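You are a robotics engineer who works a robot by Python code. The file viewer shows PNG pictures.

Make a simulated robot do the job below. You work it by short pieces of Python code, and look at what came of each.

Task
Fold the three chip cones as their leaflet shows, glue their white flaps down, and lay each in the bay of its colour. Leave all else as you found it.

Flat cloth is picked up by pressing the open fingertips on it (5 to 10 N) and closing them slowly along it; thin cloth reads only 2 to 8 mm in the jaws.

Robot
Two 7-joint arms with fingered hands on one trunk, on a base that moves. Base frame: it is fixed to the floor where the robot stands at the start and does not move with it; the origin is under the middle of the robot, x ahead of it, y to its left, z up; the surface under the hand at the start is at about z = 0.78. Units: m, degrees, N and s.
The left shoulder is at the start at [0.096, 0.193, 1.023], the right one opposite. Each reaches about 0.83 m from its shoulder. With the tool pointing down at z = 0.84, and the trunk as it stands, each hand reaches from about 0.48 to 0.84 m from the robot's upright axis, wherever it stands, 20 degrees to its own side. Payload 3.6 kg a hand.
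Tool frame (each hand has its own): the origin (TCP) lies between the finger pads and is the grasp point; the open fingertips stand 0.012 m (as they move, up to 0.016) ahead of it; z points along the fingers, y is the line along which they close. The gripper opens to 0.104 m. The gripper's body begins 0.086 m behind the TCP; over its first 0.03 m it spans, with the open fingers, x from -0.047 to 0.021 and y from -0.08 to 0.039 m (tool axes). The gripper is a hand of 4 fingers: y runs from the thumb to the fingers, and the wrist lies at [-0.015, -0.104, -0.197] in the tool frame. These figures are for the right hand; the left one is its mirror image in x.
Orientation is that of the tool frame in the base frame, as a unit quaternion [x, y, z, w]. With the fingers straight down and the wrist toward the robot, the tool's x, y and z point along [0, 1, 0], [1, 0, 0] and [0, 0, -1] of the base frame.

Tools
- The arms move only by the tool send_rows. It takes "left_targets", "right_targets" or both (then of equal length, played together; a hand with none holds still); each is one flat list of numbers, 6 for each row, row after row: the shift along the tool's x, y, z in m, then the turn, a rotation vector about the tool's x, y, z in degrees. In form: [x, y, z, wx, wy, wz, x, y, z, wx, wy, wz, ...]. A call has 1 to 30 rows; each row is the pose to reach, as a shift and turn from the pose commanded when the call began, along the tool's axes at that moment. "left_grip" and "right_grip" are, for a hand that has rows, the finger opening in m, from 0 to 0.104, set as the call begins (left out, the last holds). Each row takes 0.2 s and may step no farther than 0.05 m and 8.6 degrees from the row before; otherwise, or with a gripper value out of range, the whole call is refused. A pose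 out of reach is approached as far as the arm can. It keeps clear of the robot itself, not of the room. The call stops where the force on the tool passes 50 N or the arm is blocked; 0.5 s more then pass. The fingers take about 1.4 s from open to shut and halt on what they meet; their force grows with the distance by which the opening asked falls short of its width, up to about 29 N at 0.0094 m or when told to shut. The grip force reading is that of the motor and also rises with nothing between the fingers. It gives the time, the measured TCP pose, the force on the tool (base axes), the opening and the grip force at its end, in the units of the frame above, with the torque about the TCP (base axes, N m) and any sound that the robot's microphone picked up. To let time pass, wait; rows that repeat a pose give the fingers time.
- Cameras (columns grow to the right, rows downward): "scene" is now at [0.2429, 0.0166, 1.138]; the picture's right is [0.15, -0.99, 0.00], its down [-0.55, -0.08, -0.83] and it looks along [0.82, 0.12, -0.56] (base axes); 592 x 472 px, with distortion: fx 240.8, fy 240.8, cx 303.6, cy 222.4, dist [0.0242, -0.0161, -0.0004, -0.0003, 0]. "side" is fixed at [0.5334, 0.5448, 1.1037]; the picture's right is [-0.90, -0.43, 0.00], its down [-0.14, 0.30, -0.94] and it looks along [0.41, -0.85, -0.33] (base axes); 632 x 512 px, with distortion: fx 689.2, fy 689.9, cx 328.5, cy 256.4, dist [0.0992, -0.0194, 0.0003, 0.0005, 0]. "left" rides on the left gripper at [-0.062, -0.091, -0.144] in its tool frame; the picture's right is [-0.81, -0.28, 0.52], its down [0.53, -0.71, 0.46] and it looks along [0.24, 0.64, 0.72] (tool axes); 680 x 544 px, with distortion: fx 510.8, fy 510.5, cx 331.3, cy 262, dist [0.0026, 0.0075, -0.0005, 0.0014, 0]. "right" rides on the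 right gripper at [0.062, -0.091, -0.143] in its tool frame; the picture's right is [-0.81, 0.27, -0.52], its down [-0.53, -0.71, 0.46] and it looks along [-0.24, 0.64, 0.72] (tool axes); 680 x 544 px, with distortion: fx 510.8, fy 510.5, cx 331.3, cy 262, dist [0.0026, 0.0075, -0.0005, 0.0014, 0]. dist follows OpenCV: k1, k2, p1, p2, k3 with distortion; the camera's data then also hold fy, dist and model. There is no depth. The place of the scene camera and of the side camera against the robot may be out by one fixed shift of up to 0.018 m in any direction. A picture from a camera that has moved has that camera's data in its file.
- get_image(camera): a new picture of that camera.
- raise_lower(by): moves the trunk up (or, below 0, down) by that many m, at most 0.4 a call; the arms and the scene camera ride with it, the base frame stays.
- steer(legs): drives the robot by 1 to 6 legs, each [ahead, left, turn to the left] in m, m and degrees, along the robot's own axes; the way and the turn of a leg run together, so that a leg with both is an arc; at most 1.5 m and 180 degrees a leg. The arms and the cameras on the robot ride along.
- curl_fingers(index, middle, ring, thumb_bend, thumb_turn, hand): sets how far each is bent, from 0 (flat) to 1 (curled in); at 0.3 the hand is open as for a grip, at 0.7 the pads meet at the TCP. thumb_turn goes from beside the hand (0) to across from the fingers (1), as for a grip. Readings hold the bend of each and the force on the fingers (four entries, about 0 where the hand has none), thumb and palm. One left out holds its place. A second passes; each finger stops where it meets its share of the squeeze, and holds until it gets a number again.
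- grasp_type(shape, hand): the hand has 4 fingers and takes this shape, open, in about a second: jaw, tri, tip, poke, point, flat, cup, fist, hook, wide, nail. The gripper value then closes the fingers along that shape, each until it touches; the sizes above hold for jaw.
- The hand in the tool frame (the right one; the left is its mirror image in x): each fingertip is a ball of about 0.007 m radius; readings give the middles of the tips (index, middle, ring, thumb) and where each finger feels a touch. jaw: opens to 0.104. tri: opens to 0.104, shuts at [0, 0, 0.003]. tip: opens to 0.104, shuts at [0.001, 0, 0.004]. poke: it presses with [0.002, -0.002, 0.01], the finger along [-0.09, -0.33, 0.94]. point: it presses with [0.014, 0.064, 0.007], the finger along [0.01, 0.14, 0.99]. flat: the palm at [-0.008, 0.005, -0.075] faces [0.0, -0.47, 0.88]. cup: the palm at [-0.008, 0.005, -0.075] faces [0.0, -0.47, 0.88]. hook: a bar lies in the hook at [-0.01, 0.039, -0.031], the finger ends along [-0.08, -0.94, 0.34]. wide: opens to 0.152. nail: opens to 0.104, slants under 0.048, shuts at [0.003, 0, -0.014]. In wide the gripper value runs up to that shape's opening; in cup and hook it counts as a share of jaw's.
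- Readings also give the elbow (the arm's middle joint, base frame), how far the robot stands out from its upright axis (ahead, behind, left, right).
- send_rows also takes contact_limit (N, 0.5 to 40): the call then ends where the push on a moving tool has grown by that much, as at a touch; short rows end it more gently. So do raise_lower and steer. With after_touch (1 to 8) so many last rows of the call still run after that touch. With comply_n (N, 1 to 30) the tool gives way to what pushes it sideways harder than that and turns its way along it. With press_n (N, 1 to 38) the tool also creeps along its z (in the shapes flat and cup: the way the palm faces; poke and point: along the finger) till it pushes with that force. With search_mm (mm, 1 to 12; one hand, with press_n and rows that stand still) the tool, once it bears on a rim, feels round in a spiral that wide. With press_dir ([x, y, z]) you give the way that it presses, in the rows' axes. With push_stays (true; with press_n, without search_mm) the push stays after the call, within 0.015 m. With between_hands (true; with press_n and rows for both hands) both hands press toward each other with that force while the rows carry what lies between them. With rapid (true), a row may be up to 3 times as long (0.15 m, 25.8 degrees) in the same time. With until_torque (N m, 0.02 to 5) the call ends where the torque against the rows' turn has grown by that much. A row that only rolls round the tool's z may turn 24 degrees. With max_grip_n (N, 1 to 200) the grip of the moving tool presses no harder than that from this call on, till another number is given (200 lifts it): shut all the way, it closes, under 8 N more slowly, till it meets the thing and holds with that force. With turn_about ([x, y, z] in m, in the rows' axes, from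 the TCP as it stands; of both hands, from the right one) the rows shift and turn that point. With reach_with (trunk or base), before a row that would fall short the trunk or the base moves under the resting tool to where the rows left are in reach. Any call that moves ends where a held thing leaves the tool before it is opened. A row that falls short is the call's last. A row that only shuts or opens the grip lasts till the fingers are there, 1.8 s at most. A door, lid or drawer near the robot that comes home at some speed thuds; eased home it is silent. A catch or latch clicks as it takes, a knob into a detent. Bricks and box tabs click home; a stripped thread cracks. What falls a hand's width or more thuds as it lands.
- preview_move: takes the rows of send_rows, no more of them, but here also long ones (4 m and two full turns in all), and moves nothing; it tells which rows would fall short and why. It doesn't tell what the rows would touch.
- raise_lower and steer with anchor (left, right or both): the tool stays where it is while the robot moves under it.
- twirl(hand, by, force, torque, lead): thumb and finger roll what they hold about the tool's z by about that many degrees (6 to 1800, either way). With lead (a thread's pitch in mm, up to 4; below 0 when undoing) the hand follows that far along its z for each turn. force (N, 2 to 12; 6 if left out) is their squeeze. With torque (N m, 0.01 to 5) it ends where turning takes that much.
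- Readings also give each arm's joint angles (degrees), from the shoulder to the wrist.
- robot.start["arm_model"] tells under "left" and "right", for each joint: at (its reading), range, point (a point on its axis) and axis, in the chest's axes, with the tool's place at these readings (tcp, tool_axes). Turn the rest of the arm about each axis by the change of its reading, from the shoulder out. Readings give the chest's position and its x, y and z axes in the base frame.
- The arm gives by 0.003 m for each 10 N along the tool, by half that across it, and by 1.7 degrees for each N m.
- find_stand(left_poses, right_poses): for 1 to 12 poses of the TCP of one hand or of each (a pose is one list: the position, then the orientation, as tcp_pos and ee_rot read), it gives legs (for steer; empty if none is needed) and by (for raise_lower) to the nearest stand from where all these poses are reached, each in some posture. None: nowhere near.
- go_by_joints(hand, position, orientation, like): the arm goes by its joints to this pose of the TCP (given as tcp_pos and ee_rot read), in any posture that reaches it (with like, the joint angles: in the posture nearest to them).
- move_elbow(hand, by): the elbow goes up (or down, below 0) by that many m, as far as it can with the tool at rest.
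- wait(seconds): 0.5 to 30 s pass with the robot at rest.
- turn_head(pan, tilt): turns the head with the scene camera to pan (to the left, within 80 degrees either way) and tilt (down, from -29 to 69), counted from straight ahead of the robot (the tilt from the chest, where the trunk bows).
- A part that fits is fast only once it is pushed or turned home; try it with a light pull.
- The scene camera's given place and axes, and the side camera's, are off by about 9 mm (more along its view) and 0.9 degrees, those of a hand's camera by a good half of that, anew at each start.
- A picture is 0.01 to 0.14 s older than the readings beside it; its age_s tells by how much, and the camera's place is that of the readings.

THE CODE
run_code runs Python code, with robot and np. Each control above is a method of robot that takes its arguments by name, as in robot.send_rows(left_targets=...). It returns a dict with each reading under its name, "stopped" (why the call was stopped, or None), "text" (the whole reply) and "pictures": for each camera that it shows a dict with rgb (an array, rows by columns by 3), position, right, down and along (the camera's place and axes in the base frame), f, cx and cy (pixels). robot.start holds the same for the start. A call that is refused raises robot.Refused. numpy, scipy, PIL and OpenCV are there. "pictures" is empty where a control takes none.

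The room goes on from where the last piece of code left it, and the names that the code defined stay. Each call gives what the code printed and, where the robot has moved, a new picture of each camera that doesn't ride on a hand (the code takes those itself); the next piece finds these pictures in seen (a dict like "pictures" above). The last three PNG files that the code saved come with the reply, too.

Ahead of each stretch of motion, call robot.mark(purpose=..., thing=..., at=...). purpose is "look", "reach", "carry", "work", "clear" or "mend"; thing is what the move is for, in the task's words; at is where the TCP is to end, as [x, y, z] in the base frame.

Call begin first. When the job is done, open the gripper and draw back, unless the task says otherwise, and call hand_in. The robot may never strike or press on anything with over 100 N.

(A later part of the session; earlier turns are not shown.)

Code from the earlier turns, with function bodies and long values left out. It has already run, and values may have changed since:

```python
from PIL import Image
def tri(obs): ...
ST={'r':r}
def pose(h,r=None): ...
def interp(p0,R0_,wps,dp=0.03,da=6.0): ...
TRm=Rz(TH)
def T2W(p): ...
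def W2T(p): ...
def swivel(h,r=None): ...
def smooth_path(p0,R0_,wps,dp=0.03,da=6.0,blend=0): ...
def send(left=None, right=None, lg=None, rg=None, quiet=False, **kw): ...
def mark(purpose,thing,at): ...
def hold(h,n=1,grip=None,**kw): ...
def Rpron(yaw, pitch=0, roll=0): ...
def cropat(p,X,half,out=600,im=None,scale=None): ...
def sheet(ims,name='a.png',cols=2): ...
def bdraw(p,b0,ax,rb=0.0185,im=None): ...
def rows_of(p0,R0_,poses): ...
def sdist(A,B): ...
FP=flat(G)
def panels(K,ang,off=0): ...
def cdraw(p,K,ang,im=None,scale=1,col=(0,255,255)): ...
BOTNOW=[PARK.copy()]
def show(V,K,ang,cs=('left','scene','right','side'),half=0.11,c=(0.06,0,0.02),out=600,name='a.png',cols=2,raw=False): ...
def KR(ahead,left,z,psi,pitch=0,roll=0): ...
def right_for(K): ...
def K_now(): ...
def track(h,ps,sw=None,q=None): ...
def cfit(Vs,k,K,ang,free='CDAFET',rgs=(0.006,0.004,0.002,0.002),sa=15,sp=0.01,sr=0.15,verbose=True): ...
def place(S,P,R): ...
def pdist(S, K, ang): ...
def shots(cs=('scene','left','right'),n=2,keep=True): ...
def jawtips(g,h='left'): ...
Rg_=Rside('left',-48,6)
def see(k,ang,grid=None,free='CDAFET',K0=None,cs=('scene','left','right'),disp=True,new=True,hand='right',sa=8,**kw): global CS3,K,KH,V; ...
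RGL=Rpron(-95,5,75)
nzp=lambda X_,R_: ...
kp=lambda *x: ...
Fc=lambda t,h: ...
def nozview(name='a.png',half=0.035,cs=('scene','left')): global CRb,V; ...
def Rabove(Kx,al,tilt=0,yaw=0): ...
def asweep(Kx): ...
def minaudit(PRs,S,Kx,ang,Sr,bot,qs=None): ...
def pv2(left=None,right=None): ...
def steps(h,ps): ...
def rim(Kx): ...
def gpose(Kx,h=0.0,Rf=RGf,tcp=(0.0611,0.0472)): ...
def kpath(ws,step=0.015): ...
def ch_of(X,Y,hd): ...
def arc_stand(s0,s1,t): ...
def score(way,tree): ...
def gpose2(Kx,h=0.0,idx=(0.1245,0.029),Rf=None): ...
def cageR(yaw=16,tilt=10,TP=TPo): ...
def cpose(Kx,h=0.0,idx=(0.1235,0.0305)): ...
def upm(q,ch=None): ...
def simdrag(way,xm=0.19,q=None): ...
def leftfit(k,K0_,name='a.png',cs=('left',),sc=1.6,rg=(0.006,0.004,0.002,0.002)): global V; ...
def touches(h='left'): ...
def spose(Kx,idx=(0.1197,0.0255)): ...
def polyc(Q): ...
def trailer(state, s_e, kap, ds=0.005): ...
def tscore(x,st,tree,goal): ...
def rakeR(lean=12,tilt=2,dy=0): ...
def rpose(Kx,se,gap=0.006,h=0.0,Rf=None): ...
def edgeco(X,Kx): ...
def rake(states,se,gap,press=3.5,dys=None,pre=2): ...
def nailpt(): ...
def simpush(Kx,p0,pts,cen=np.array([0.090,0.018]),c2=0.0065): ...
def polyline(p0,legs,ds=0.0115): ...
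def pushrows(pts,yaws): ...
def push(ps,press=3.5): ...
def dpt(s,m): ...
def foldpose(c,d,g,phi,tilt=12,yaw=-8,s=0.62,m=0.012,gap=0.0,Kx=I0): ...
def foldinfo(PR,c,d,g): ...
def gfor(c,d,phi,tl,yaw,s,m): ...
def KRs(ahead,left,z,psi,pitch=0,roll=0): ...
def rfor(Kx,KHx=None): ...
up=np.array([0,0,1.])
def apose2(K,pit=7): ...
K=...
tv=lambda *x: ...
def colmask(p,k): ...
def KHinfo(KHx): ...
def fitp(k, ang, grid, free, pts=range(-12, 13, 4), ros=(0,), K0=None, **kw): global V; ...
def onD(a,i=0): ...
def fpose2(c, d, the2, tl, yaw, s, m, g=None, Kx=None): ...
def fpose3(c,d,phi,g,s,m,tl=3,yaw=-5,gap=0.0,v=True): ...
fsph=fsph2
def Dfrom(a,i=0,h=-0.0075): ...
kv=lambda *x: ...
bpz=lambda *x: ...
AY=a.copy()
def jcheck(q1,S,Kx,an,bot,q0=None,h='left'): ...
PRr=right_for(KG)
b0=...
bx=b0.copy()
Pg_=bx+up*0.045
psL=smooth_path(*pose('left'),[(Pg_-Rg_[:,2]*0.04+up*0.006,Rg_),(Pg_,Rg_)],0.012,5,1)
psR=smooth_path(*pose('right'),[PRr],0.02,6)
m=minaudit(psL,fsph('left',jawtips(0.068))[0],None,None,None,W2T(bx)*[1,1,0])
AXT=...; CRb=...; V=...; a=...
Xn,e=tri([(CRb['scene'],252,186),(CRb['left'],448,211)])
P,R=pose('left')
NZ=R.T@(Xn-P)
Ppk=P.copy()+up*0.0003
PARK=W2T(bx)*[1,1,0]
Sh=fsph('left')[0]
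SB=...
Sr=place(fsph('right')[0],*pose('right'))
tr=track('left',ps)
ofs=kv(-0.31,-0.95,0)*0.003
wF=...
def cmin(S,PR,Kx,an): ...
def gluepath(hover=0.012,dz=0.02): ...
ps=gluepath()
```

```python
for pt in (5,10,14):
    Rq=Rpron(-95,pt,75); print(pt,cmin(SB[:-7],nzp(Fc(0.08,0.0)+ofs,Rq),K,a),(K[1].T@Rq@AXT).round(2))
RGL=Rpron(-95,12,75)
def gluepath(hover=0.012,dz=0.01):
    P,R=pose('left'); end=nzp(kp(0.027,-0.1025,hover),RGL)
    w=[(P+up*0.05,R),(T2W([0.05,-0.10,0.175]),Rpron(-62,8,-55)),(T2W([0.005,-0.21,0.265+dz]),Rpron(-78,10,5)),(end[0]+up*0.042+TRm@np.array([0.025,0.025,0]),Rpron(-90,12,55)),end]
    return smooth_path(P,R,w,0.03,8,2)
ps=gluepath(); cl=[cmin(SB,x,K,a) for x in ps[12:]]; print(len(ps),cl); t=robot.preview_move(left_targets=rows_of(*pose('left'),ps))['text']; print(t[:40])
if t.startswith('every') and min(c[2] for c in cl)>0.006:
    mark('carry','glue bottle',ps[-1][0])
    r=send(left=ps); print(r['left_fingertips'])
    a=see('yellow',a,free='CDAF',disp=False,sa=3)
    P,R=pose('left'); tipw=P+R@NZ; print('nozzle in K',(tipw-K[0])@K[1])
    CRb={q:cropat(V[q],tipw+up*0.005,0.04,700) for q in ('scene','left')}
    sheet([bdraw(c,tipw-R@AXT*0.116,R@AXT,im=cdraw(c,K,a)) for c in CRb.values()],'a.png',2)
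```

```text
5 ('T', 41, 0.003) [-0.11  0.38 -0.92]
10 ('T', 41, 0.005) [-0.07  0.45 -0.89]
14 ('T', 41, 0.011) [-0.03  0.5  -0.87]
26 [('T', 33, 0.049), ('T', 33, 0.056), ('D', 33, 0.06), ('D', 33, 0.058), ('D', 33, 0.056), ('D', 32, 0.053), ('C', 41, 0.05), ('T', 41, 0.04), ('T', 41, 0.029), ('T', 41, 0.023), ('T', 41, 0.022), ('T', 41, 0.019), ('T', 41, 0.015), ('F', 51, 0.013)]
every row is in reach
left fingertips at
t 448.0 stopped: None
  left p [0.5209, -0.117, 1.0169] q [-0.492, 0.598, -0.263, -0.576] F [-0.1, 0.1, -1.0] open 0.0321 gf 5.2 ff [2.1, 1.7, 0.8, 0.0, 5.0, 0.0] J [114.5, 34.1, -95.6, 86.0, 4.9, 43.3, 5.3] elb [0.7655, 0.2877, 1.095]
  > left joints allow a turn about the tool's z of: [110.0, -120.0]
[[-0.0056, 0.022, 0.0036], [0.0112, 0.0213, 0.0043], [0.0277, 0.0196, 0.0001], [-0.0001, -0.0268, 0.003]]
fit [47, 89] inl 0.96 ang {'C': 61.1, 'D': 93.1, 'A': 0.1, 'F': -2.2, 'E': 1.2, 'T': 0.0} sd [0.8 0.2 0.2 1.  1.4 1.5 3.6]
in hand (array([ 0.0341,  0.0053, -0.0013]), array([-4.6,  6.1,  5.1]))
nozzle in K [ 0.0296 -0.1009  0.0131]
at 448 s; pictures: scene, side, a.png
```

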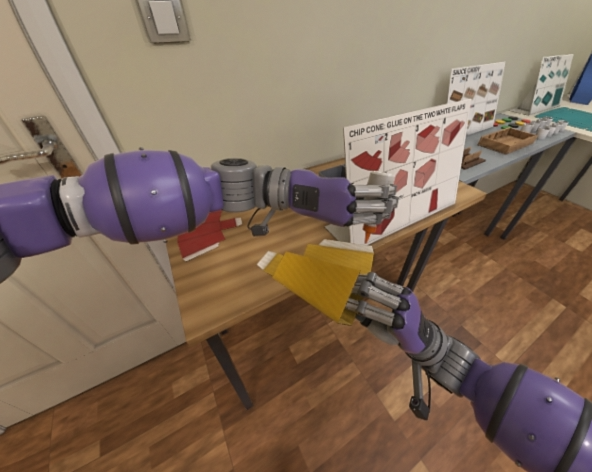

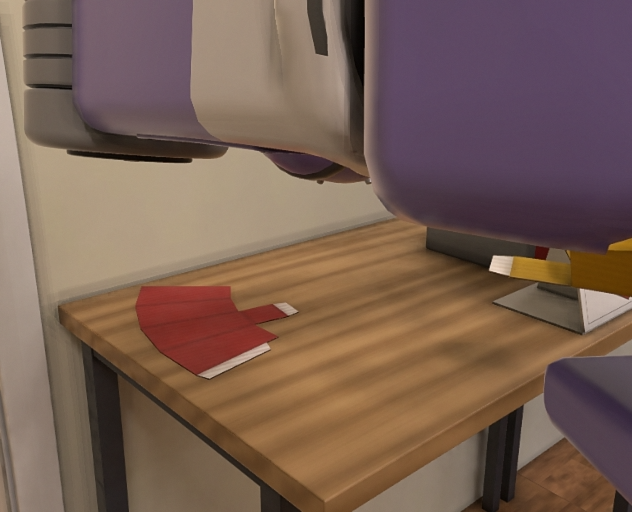

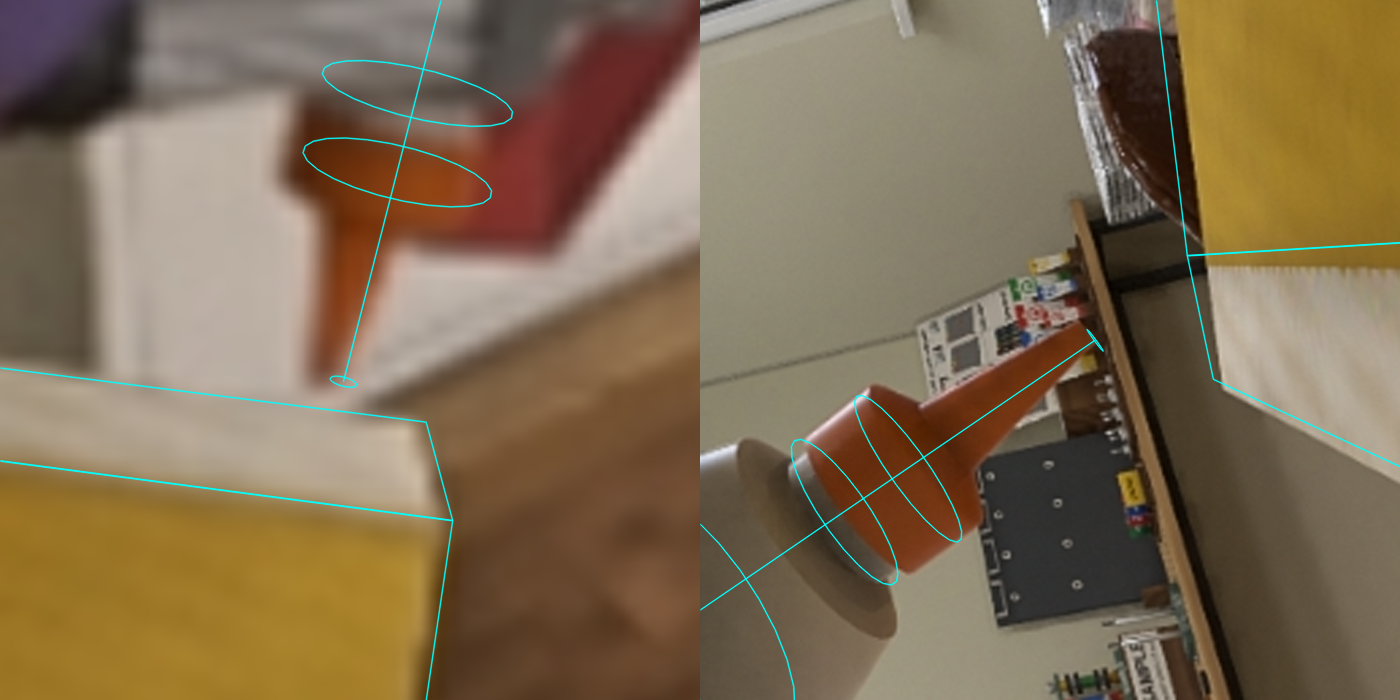

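```python
toK=lambda X:((X-K[0])@K[1]).round(4)
for nm,s_,l_,ref in (('nozzle',(329,388),(390,331),None),('outer',(418,428),(522,390),FP['F'][0]),('crease',(437,523),(508,266),FP['F'][3])):
    X_,e=tri([(CRb['scene'],*s_),(CRb['left'],*l_)]); print(nm,toK(X_),np.round(e,4),ref)
    if nm=='nozzle': Xn=X_
Pn=panels(K,a); print(toK(Pn['F']),toK(Pn['T']))
Kb,ab=cfit([V['scene'],V['left']],'yellow',K,a,free='CDAFE',sa=3,rgs=(0.004,0.002,0.002)); Pn=panels(Kb,ab); print(toK(Pn['F']),toK(Pn['T']))
show(V,Kb,ab,cs=('scene','left'),half=0.08,c=(0.08,-0.06,0),cols=2,out=700)
```

```text
nozzle [ 0.0307 -0.0992  0.0135] [0.0002 0.0002] None
outer [ 0.0221 -0.1121 -0.0016] [0.0007 0.0007] [ 0.0213 -0.1115]
crease [ 0.0155 -0.0991 -0.002 ] [0.0003 0.0003] [ 0.0138 -0.0981]
[[ 0.0213 -0.1115 -0.0004]
 [ 0.1012 -0.0855 -0.0004]
 [ 0.1045 -0.0687  0.0001]
 [ 0.0138 -0.0981  0.0002]] [[ 0.159  -0.0212  0.001 ]
 [ 0.1753 -0.0153  0.0013]
 [ 0.1753  0.0153  0.0013]
 [ 0.159   0.0212  0.001 ]]
fit [48, 38] inl 0.98 ang {'C': 61.3, 'D': 94.0, 'A': -0.1, 'F': 0.4, 'E': 0.2, 'T': 0.0} sd [1.2 0.4 0.3 1.7 2.1 1.7 3.1 1.5]
[[ 0.0227 -0.1126 -0.0007]
 [ 0.1026 -0.0865 -0.0001]
 [ 0.1059 -0.0696 -0.0003]
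 [ 0.0152 -0.0993 -0.0009]] [[ 0.1603 -0.022   0.    ]
 [ 0.1766 -0.0161  0.0002]
 [ 0.1765  0.0145 -0.0001]
 [ 0.1602  0.0204 -0.0003]]
at 448 s; pictures: a.png
```

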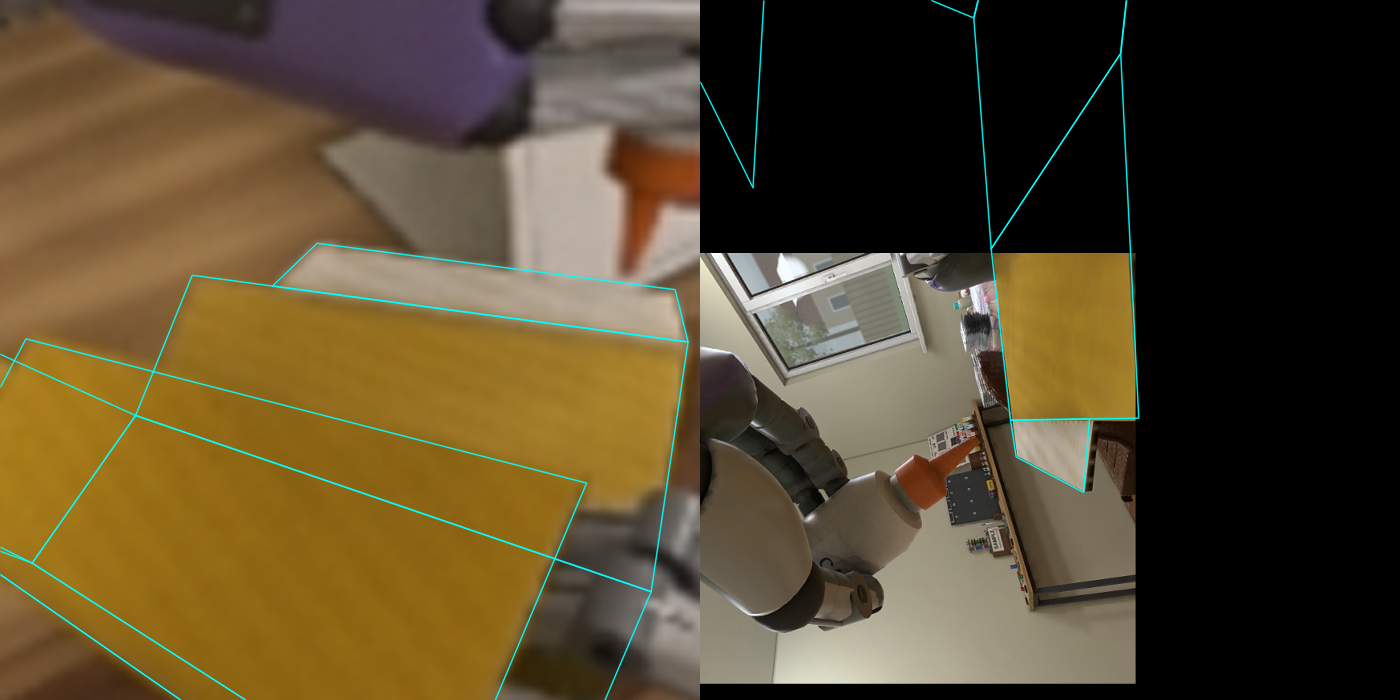

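```python
K=Kb; a=ab; P,R=pose('left'); NZ=R.T@(Xn-P); print(NZ)
w0=nzp(Fc(0.08,-0.001),RGL); w1=nzp(Fc(0.33,-0.0015),RGL)
mark('work','long white flap',w1[0])
r=send(left=interp(P,R,[w0],0.006,3),quiet=True)
r=send(left=[w0]*2+interp(*w0,[w1],0.004,3),max_grip_n=20); print(r['left_fingertips'])
nozview(half=0.04)
```

```text
[-0.0718 -0.0006 -0.009 ]
t 451.1 stopped: None
  left p [0.5361, -0.1138, 1.0008] q [-0.497, 0.599, -0.258, -0.572] F [-0.2, 0.2, -1.0] open 0.028 gf 20.4 ff [10.1, 6.4, 2.4, 0.0, 19.4, 0.1] J [113.2, 34.9, -95.7, 83.6, 4.0, 46.3, 5.4] elb [0.7679, 0.2904, 1.0873]
  > left joints allow a turn about the tool's z of: [110.0, -100.0]
[[-0.0054, 0.02, 0.0039], [0.0115, 0.02, 0.004], [0.0279, 0.0206, -0.0001], [-0.0001, -0.026, 0.0036]]
at 451 s; pictures: scene, side, a.png
```

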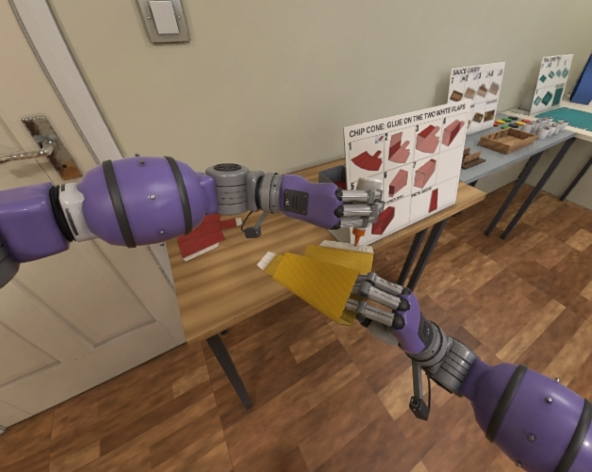

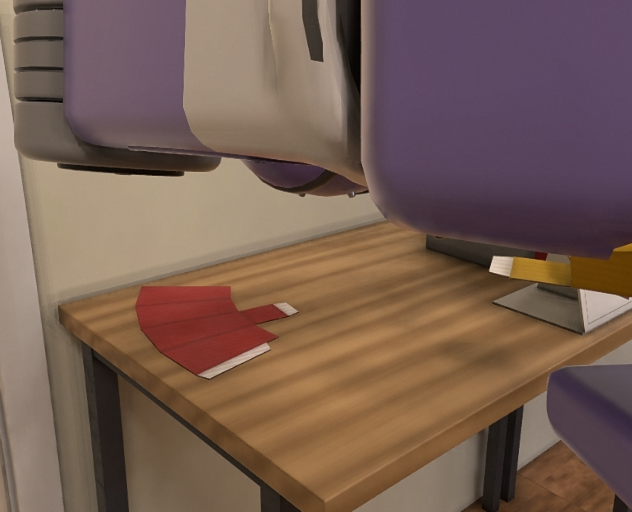

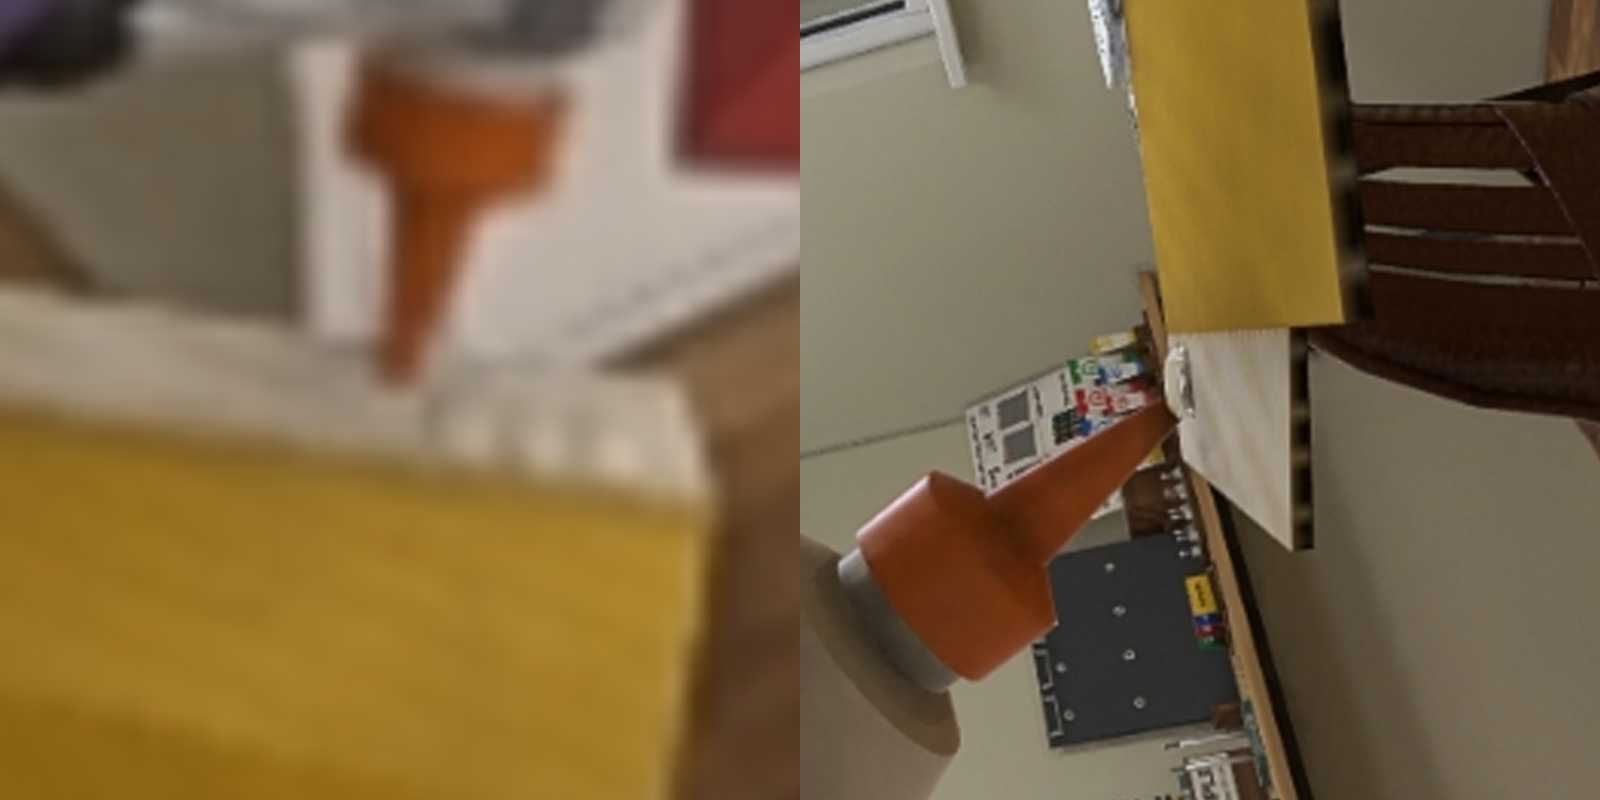

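```python
ofs=kv(-0.31,-0.95,0)*0.0018
w=[nzp(Fc(0.36,-0.004)+ofs,RGL),nzp(Fc(0.92,-0.0045)+ofs,RGL)]
mark('work','long white flap',w[-1][0])
r=send(left=interp(*pose('left'),w,0.004,3)); print(r['right_wrist_force'])
nozview('a.png',half=0.06)
w=[nzp(Fc(1.0,0.008)+ofs,RGL),nzp(kp(0.15,-0.035,0.012),RGL),nzp(kp(0.168,-0.013,0.004),RGL)]
mark('work','small white flap',w[-1][0])
r=send(left=smooth_path(*pose('left'),w,0.02,5,1))
nozview('b.png',half=0.035)
Image.fromarray(cropat(V['scene'],kp(0.09,-0.05,0),0.1,1000)['rgb']).save('c.png')
```

```text
t 454.3 stopped: None
  left p [0.5867, -0.0936, 0.9973] q [-0.492, 0.602, -0.258, -0.573] F [0.3, -0.5, -0.9] open 0.0282 gf 20.5 ff [10.2, 6.9, 2.3, 0.1, 19.9, 0.0] J [112.7, 39.6, -95.3, 80.6, 2.6, 54.5, 5.5] elb [0.7796, 0.317, 1.0856]
  > left joints allow a turn about the tool's z of: [110.0, -100.0]
[0.2, 0.2, -0.4]
t 456.1 stopped: None
  left p [0.6423, -0.0132, 0.9992] q [-0.494, 0.6, -0.262, -0.572] F [-0.8, -0.1, -1.3] open 0.0282 gf 20.3 ff [10.1, 7.4, 1.9, 0.1, 19.8, 0.0] J [113.3, 54.8, -96.6, 88.6, 2.0, 61.2, 4.7] elb [0.7989, 0.3951, 1.0971]
  > left joints allow a turn about the tool's z of: [160.0, -160.0]
at 456 s; pictures: scene, side, a.png, b.png, c.png
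```

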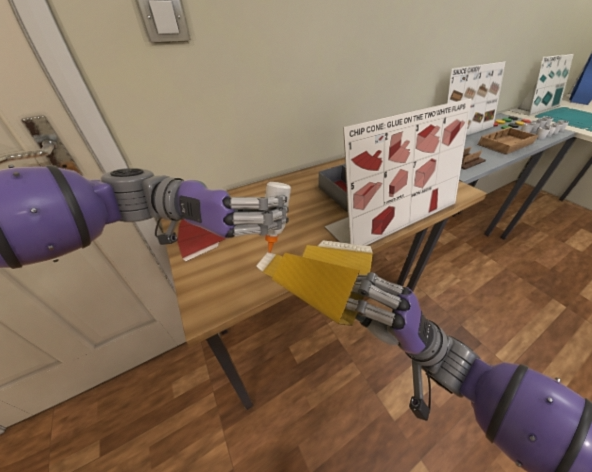

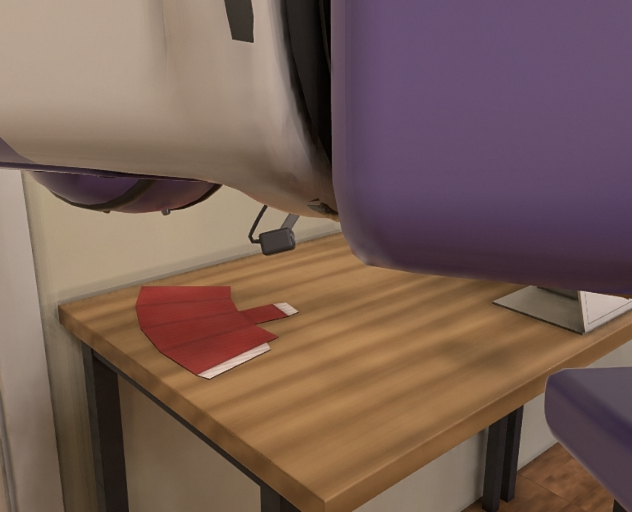

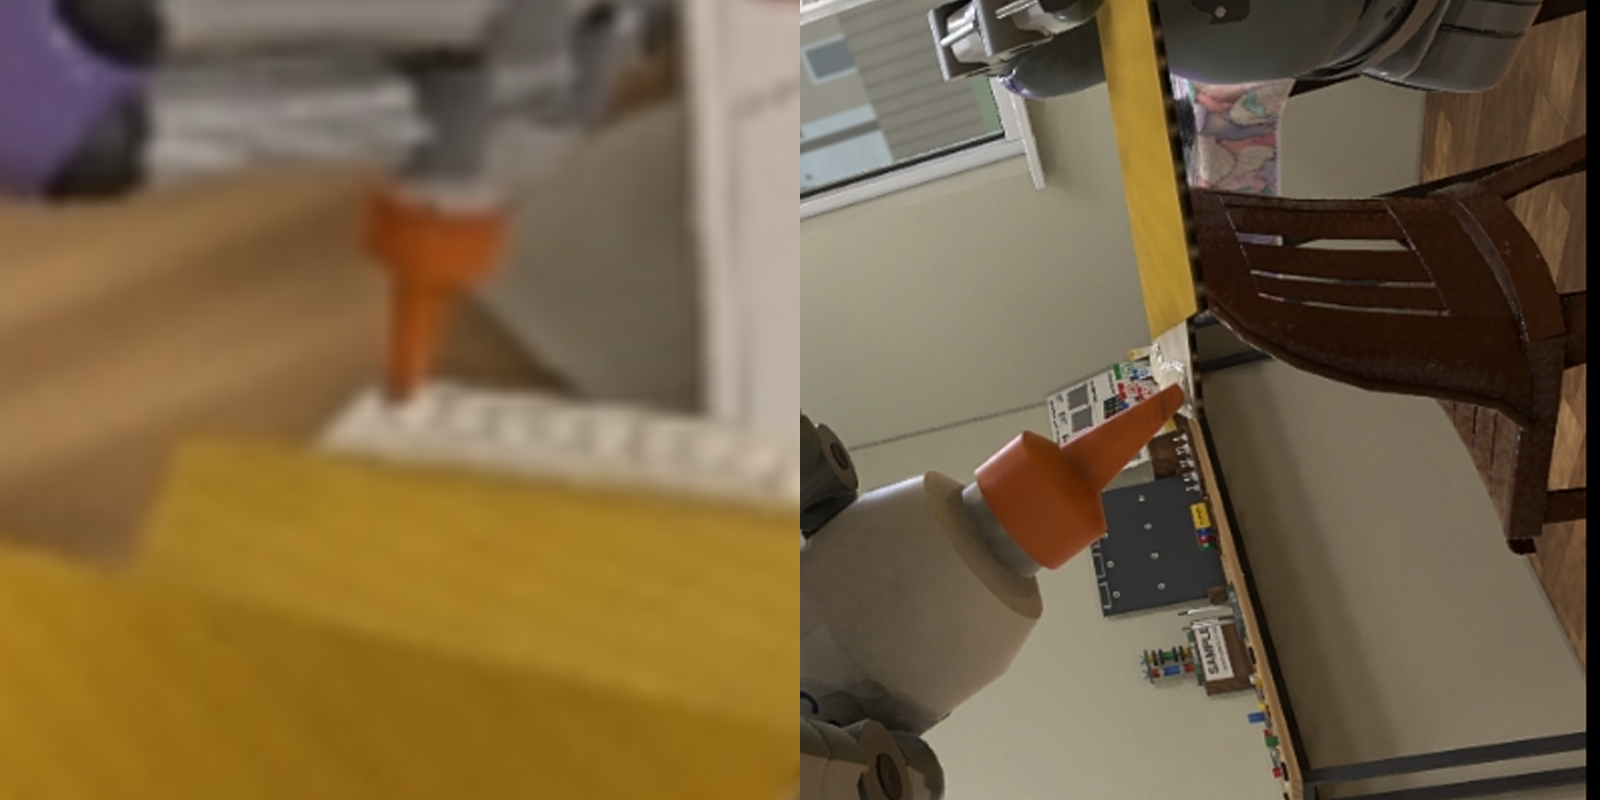

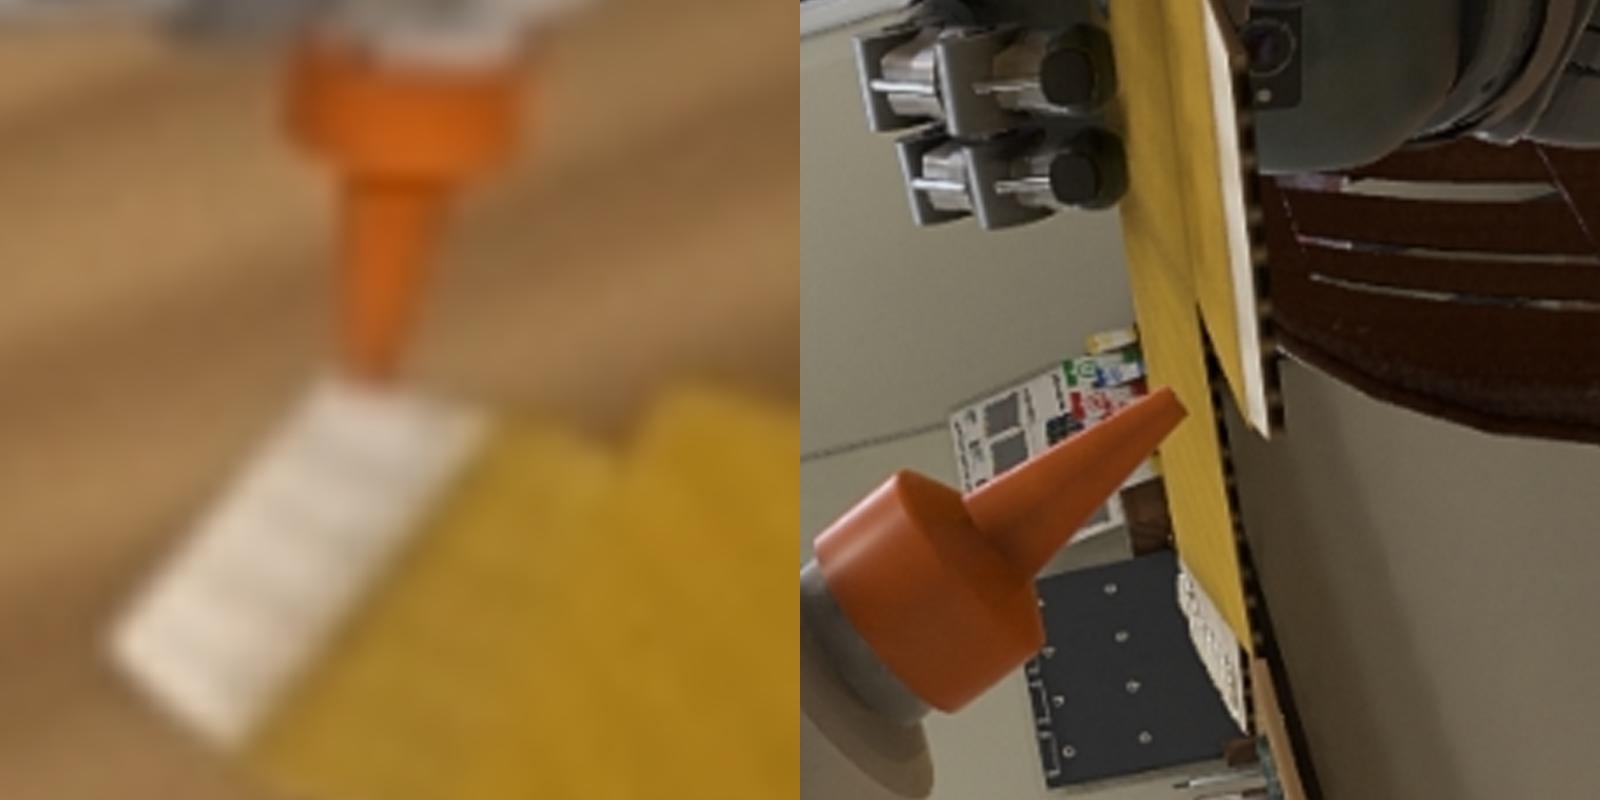

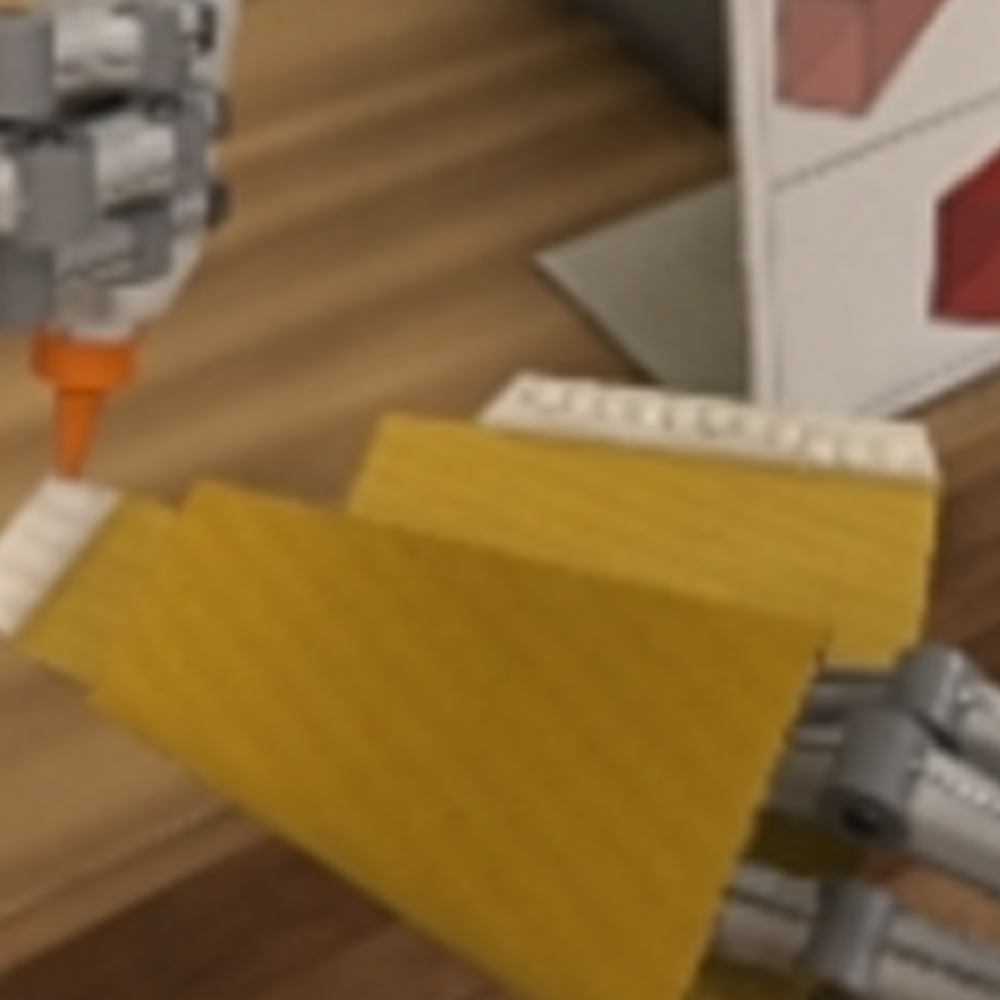

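```python
w=[nzp(kp(0.1680,-0.0105,-0.002),RGL),nzp(kp(0.1680,0.012,-0.0022),RGL)]
mark('work','small white flap',w[-1][0])
r=send(left=interp(*pose('left'),w,0.004,3))
nozview('a.png',half=0.035)
```

```text
t 458.0 stopped: None
  left p [0.6431, 0.0092, 0.9946] q [-0.494, 0.6, -0.262, -0.572] F [0.3, 0.5, -0.4] open 0.0282 gf 20.2 ff [10.2, 7.0, 2.4, 0.0, 20.0, 0.1] J [112.3, 58.9, -96.4, 93.0, 1.4, 60.8, 3.9] elb [0.7997, 0.4224, 1.0939]
  > left joints allow a turn about the tool's z of: [160.0, -160.0]
at 458 s; pictures: scene, side, a.png
```

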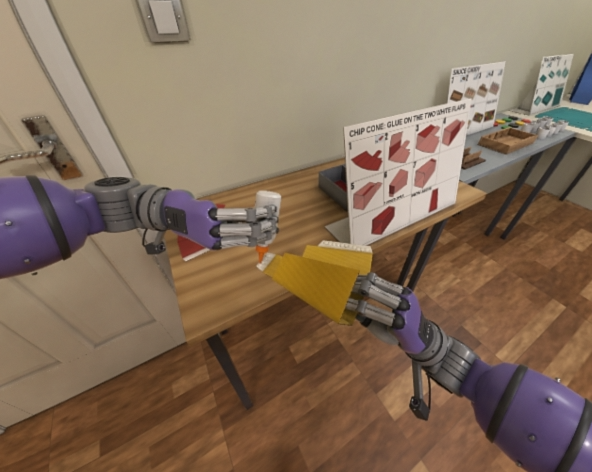

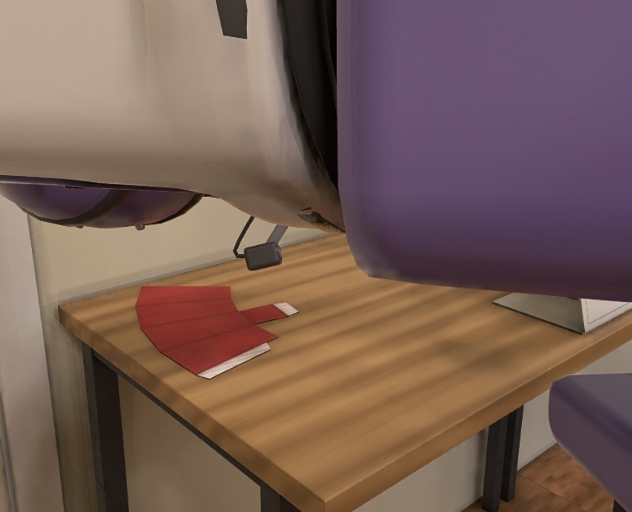

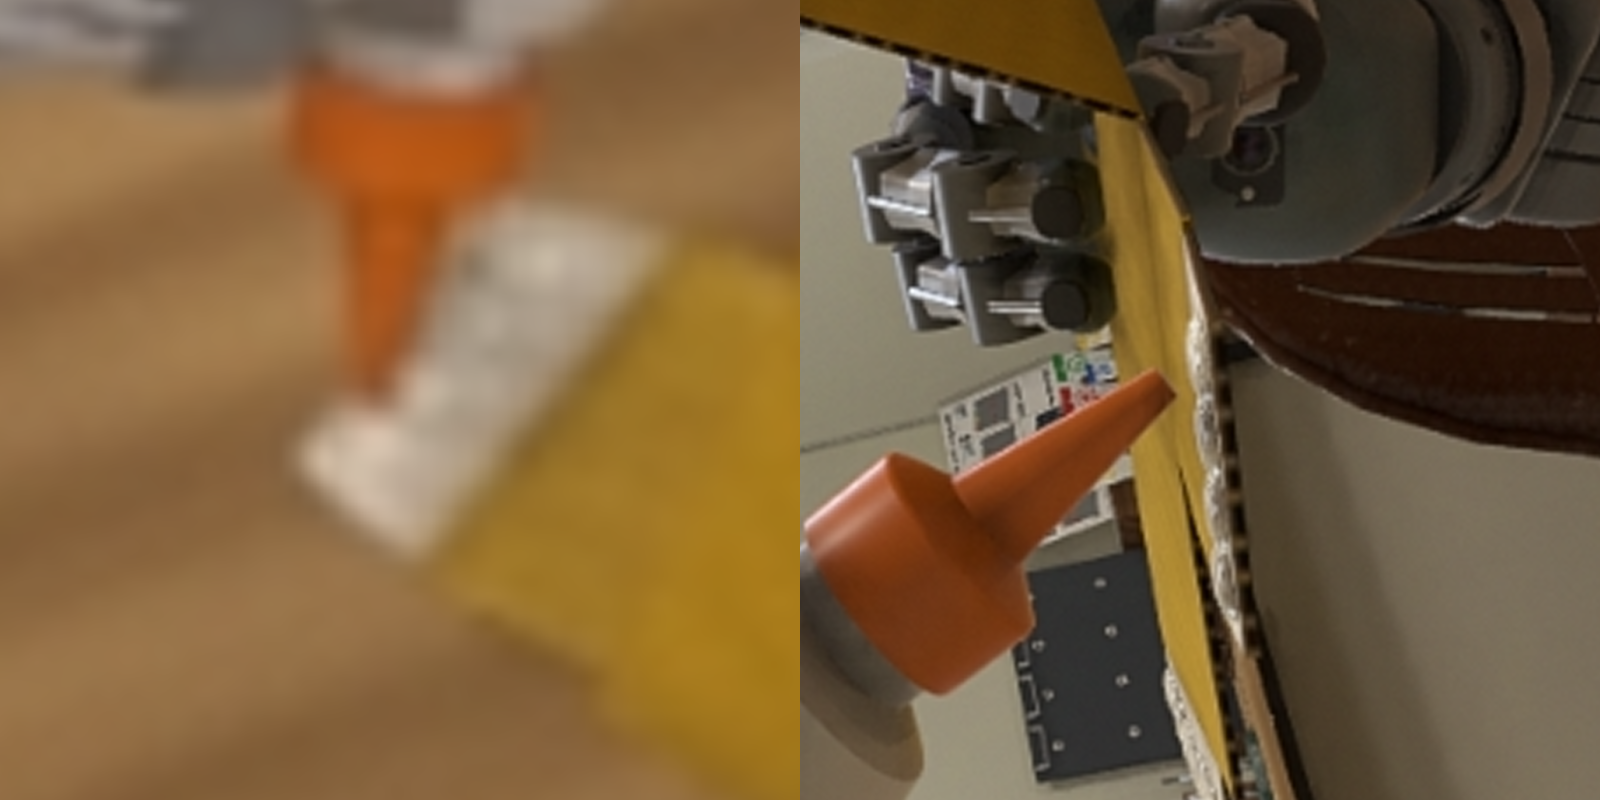

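```python
T_GLUE=ST['r']['time_s']; K=K_now(); AY=np.array([61,93.5,0,0,0,0.])
KC=KR(0.45,-0.06,0.905,28,0,-15); PRr=right_for(KC); P,R=pose('left'); Sr=place(fsph('right')[0],*pose('right'))
w=[(P+up*0.035+tv(0.02,0.02,0),Rpron(-90,12,55)),(T2W([0.045,-0.125,0.24]),Rpron(-75,10,-5)),(T2W([0.07,-0.07,0.16]),Rpron(-58,7,-60)),(Ppk+up*0.045,Rg_),(Ppk+up*0.008,Rg_)]
psl=smooth_path(P,R,w,0.032,8.3,2); tr=track('left',psl); print(len(psl),W2T(P),minaudit(psl[1:],SB,K,AY,Sr,None,[q for q,e in tr[1:]]),[q.round().astype(int).tolist() for q,e in tr[::5]],tr[-1][0].round(),steps('left',psl))
psr=smooth_path(*pose('right'),[PRr],0.02,5); trr=track('right',psr); print(len(psr),trr[-1])
pv2(left=psl)
# onward path to the long flap
S104=fsph('left',jawtips(0.104))[0]; SrC=place(fsph('right')[0],*PRr); sw_=asweep(KC)
S0=(sw_[0][0]+KC[1]@np.array([0,-0.016,0.0]),sw_[0][1]); S1=(sw_[0][0]+KC[1]@np.array([0.012,-0.016,0.055]),Rabove(KC,38)); M_=(KC[0]+KC[1]@np.array([0.085,-0.03,0.16]),Rabove(KC,15,-10))
on=smooth_path(Ppk,Rg_,[(Ppk+up*0.07,Rg_),(T2W([0.075,-0.075,0.185]),Rpron(-60,20,-60)),M_,S1,S0],0.03,8,2); tr2=track('left',on,q=tr[-1][0])
print(len(on),minaudit(on,S104,KC,AY,SrC,PARK,[q for q,e in tr2]),[q.round().astype(int).tolist() for q,e in tr2[::4]],tr2[-1],max(e for q,e in tr2))
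tr3=track('left',[x[:2] for x in sw_],q=tr2[-1][0]); print([q.round().astype(int).tolist() for q,e in tr3[::2]],max(e for q,e in tr3))
for x in sw_: print(x[2],cmin(S104[30:],x[:2],KC,[61,93.5,x[2],0,0,0]),round(float(sdist(place(S104,*x[:2]),SrC)),3),end='; ')
```

```text
25 [-0.0074 -0.1855  0.2156] {'table': 0.008, 'wall': 0.315, 'leaf': 0.286, 'tray': 0.382, 'cone': 0.028, 'right': 0.128} [[111, 61, -96, 94, 6, 60, 7], [100, 70, -91, 104, 37, 52, 7], [85, 74, -86, 118, 79, 51, -9], [74, 70, -87, 125, 107, 72, -12], [66, 62, -83, 126, 129, 89, 2]] [ 61.  56. -81. 118. 135.  91.  16.] (np.float64(0.018), np.float64(8.1))
8 (array([ 38.4728,  36.3118, -43.1073,  99.8927,  21.8353,  48.5733, -14.2816]), np.float64(5.011780206861284e-06))
every row is in reach
left fingertips at the last pose, as now bent (base frame): [[0.8, 0.109, 0.839], [0.799, 0.112, 0.822], [0.798, 0.115, 0.805], [0.756, 0.094, 0.833]]
29 {'table': 0.036, 'wall': 0.34, 'leaf': 0.124, 'tray': 0.274, 'bottle': 0.032, 'cone': 0.007, 'right': 0.042} [[62, 57, -81, 121, 136, 92, 14], [69, 65, -80, 133, 139, 88, -4], [80, 74, -81, 139, 146, 69, -29], [154, 66, -145, 140, 162, 53, -37], [163, 55, -145, 130, 162, 25, -44], [168, 29, -145, 109, 162, -6, -38], [164, 11, -127, 89, 132, -45, -5], [148, -10, -128, 61, 138, -65, -9]] (array([ 147.8203,  -10.2515, -128.0315,   60.5045,  137.5621,  -64.6613,   -9.0062]), np.float64(4.623772492512233e-05)) 0.08121696434875507
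[[149, -8, -129, 66, 137, -62, -8], [156, 3, -128, 83, 135, -50, -5], [163, 18, -132, 106, 126, -24, 0], [165, 27, -145, 121, 137, 7, -20], [155, 38, -142, 126, 133, 17, -31]] 0.00024313178377158772
0 ('D', 8, 0.013) 0.042; 15 ('D', 8, 0.011) 0.055; 30 ('D', 8, 0.007) 0.058; 45 ('D', 8, 0.013) 0.053; 60 ('D', 8, 0.016) 0.048; 72 ('D', 8, 0.011) 0.044; 83 ('D', 8, 0.006) 0.041; 92 ('C', 8, 0.012) 0.039; 93 ('C', 7, 0.013) 0.038;
at 458 s; pictures: scene, side
```

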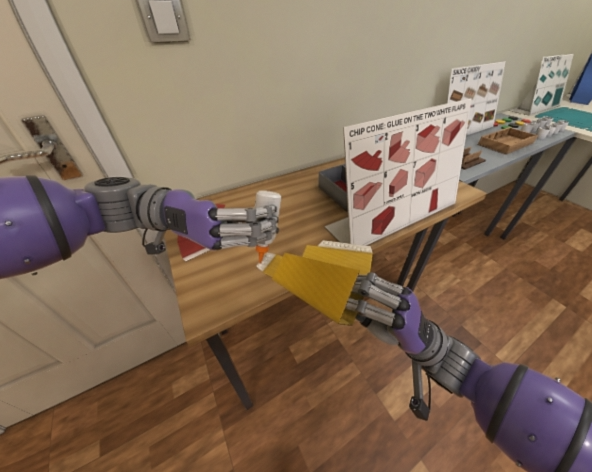

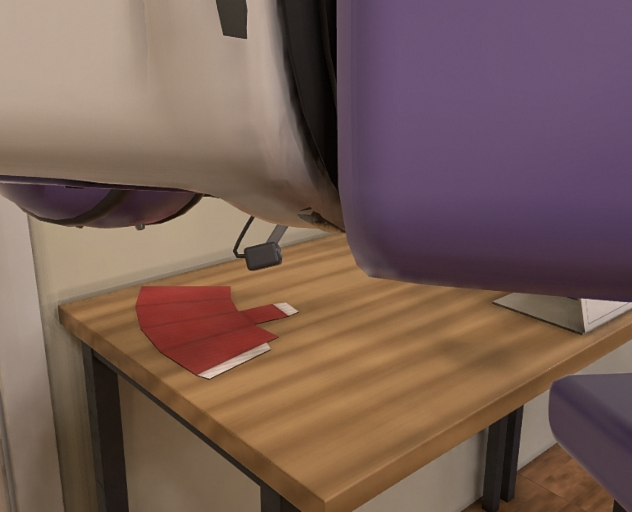

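```python
mark('carry','glue bottle',Ppk)
r=send(left=psl[:2],max_grip_n=6,quiet=True)
psr2=[pose('right')]*9+smooth_path(*pose('right'),[PRr],0.02,4)
r=send(left=psl[2:]+[(Ppk+up*0.003,Rg_)],right=psr2)
r=send(left=[(Ppk+up*0.001,Rg_),(Ppk-up*0.001,Rg_),(Ppk-up*0.002,Rg_)],contact_limit=1.5); print(W2T(pose('left')[0]),swivel('left'))
V=shots(('scene','left')); CRb={q:cropat(V[q],bx+up*0.06,0.08,600) for q in ('scene','left')}
sheet([bdraw(c,bx,up,im=c['rgb'].copy()) for c in CRb.values()],'a.png',2)
```

```text
t 464.2 stopped: None
  left p [0.7803, 0.1052, 0.8306] q [0.422, 0.609, -0.38, 0.554] F [0.4, 0.3, -1.3] open 0.0312 gf 6.2 ff [3.0, 2.8, 0.8, 0.1, 6.6, 0.0] J [61.8, 55.5, -82.9, 116.8, 134.7, 91.5, 17.2] elb [0.7481, 0.4787, 0.9563]
  right p [0.5171, -0.0327, 0.9015] q [0.488, 0.475, 0.296, 0.67] F [0.7, 0.4, -0.6] open 0.0 gf 26.1 ff [14.9, 3.7, 2.2, 0.0, 21.0, 0.0] J [38.5, 36.6, -43.4, 99.8, 22.3, 49.0, -14.2] elb [0.0566, 0.0805, 0.8722]
  > left joints allow a turn about the tool's z of: [360.0, -40.0]
  > right joints allow a turn about the tool's z of: [110.0, -100.0]
t 465.3 stopped: stopped in row 3 (left hand): the force on the tool changed by as much as was asked; the commanded pose now lies on the row's line, as far along as the tool got
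  left p [0.7801, 0.1072, 0.8268] q [0.422, 0.612, -0.38, 0.55] F [0.4, -0.2, 0.6] open 0.0296 gf 5.6 ff [2.6, 2.7, 1.2, 0.0, 6.4, 0.0] J [61.5, 55.4, -82.8, 116.5, 135.0, 91.3, 17.3] elb [0.7459, 0.477, 0.9548]
  > left joints allow a turn about the tool's z of: [360.0, -40.0]
  > stopped in row 3 (left hand): the force on the tool changed by as much as was asked; the commanded pose now lies on the row's line, as far along as the tool got
[ 0.0851 -0.0448  0.0478] 87
at 465 s; pictures: scene, side, a.png
```

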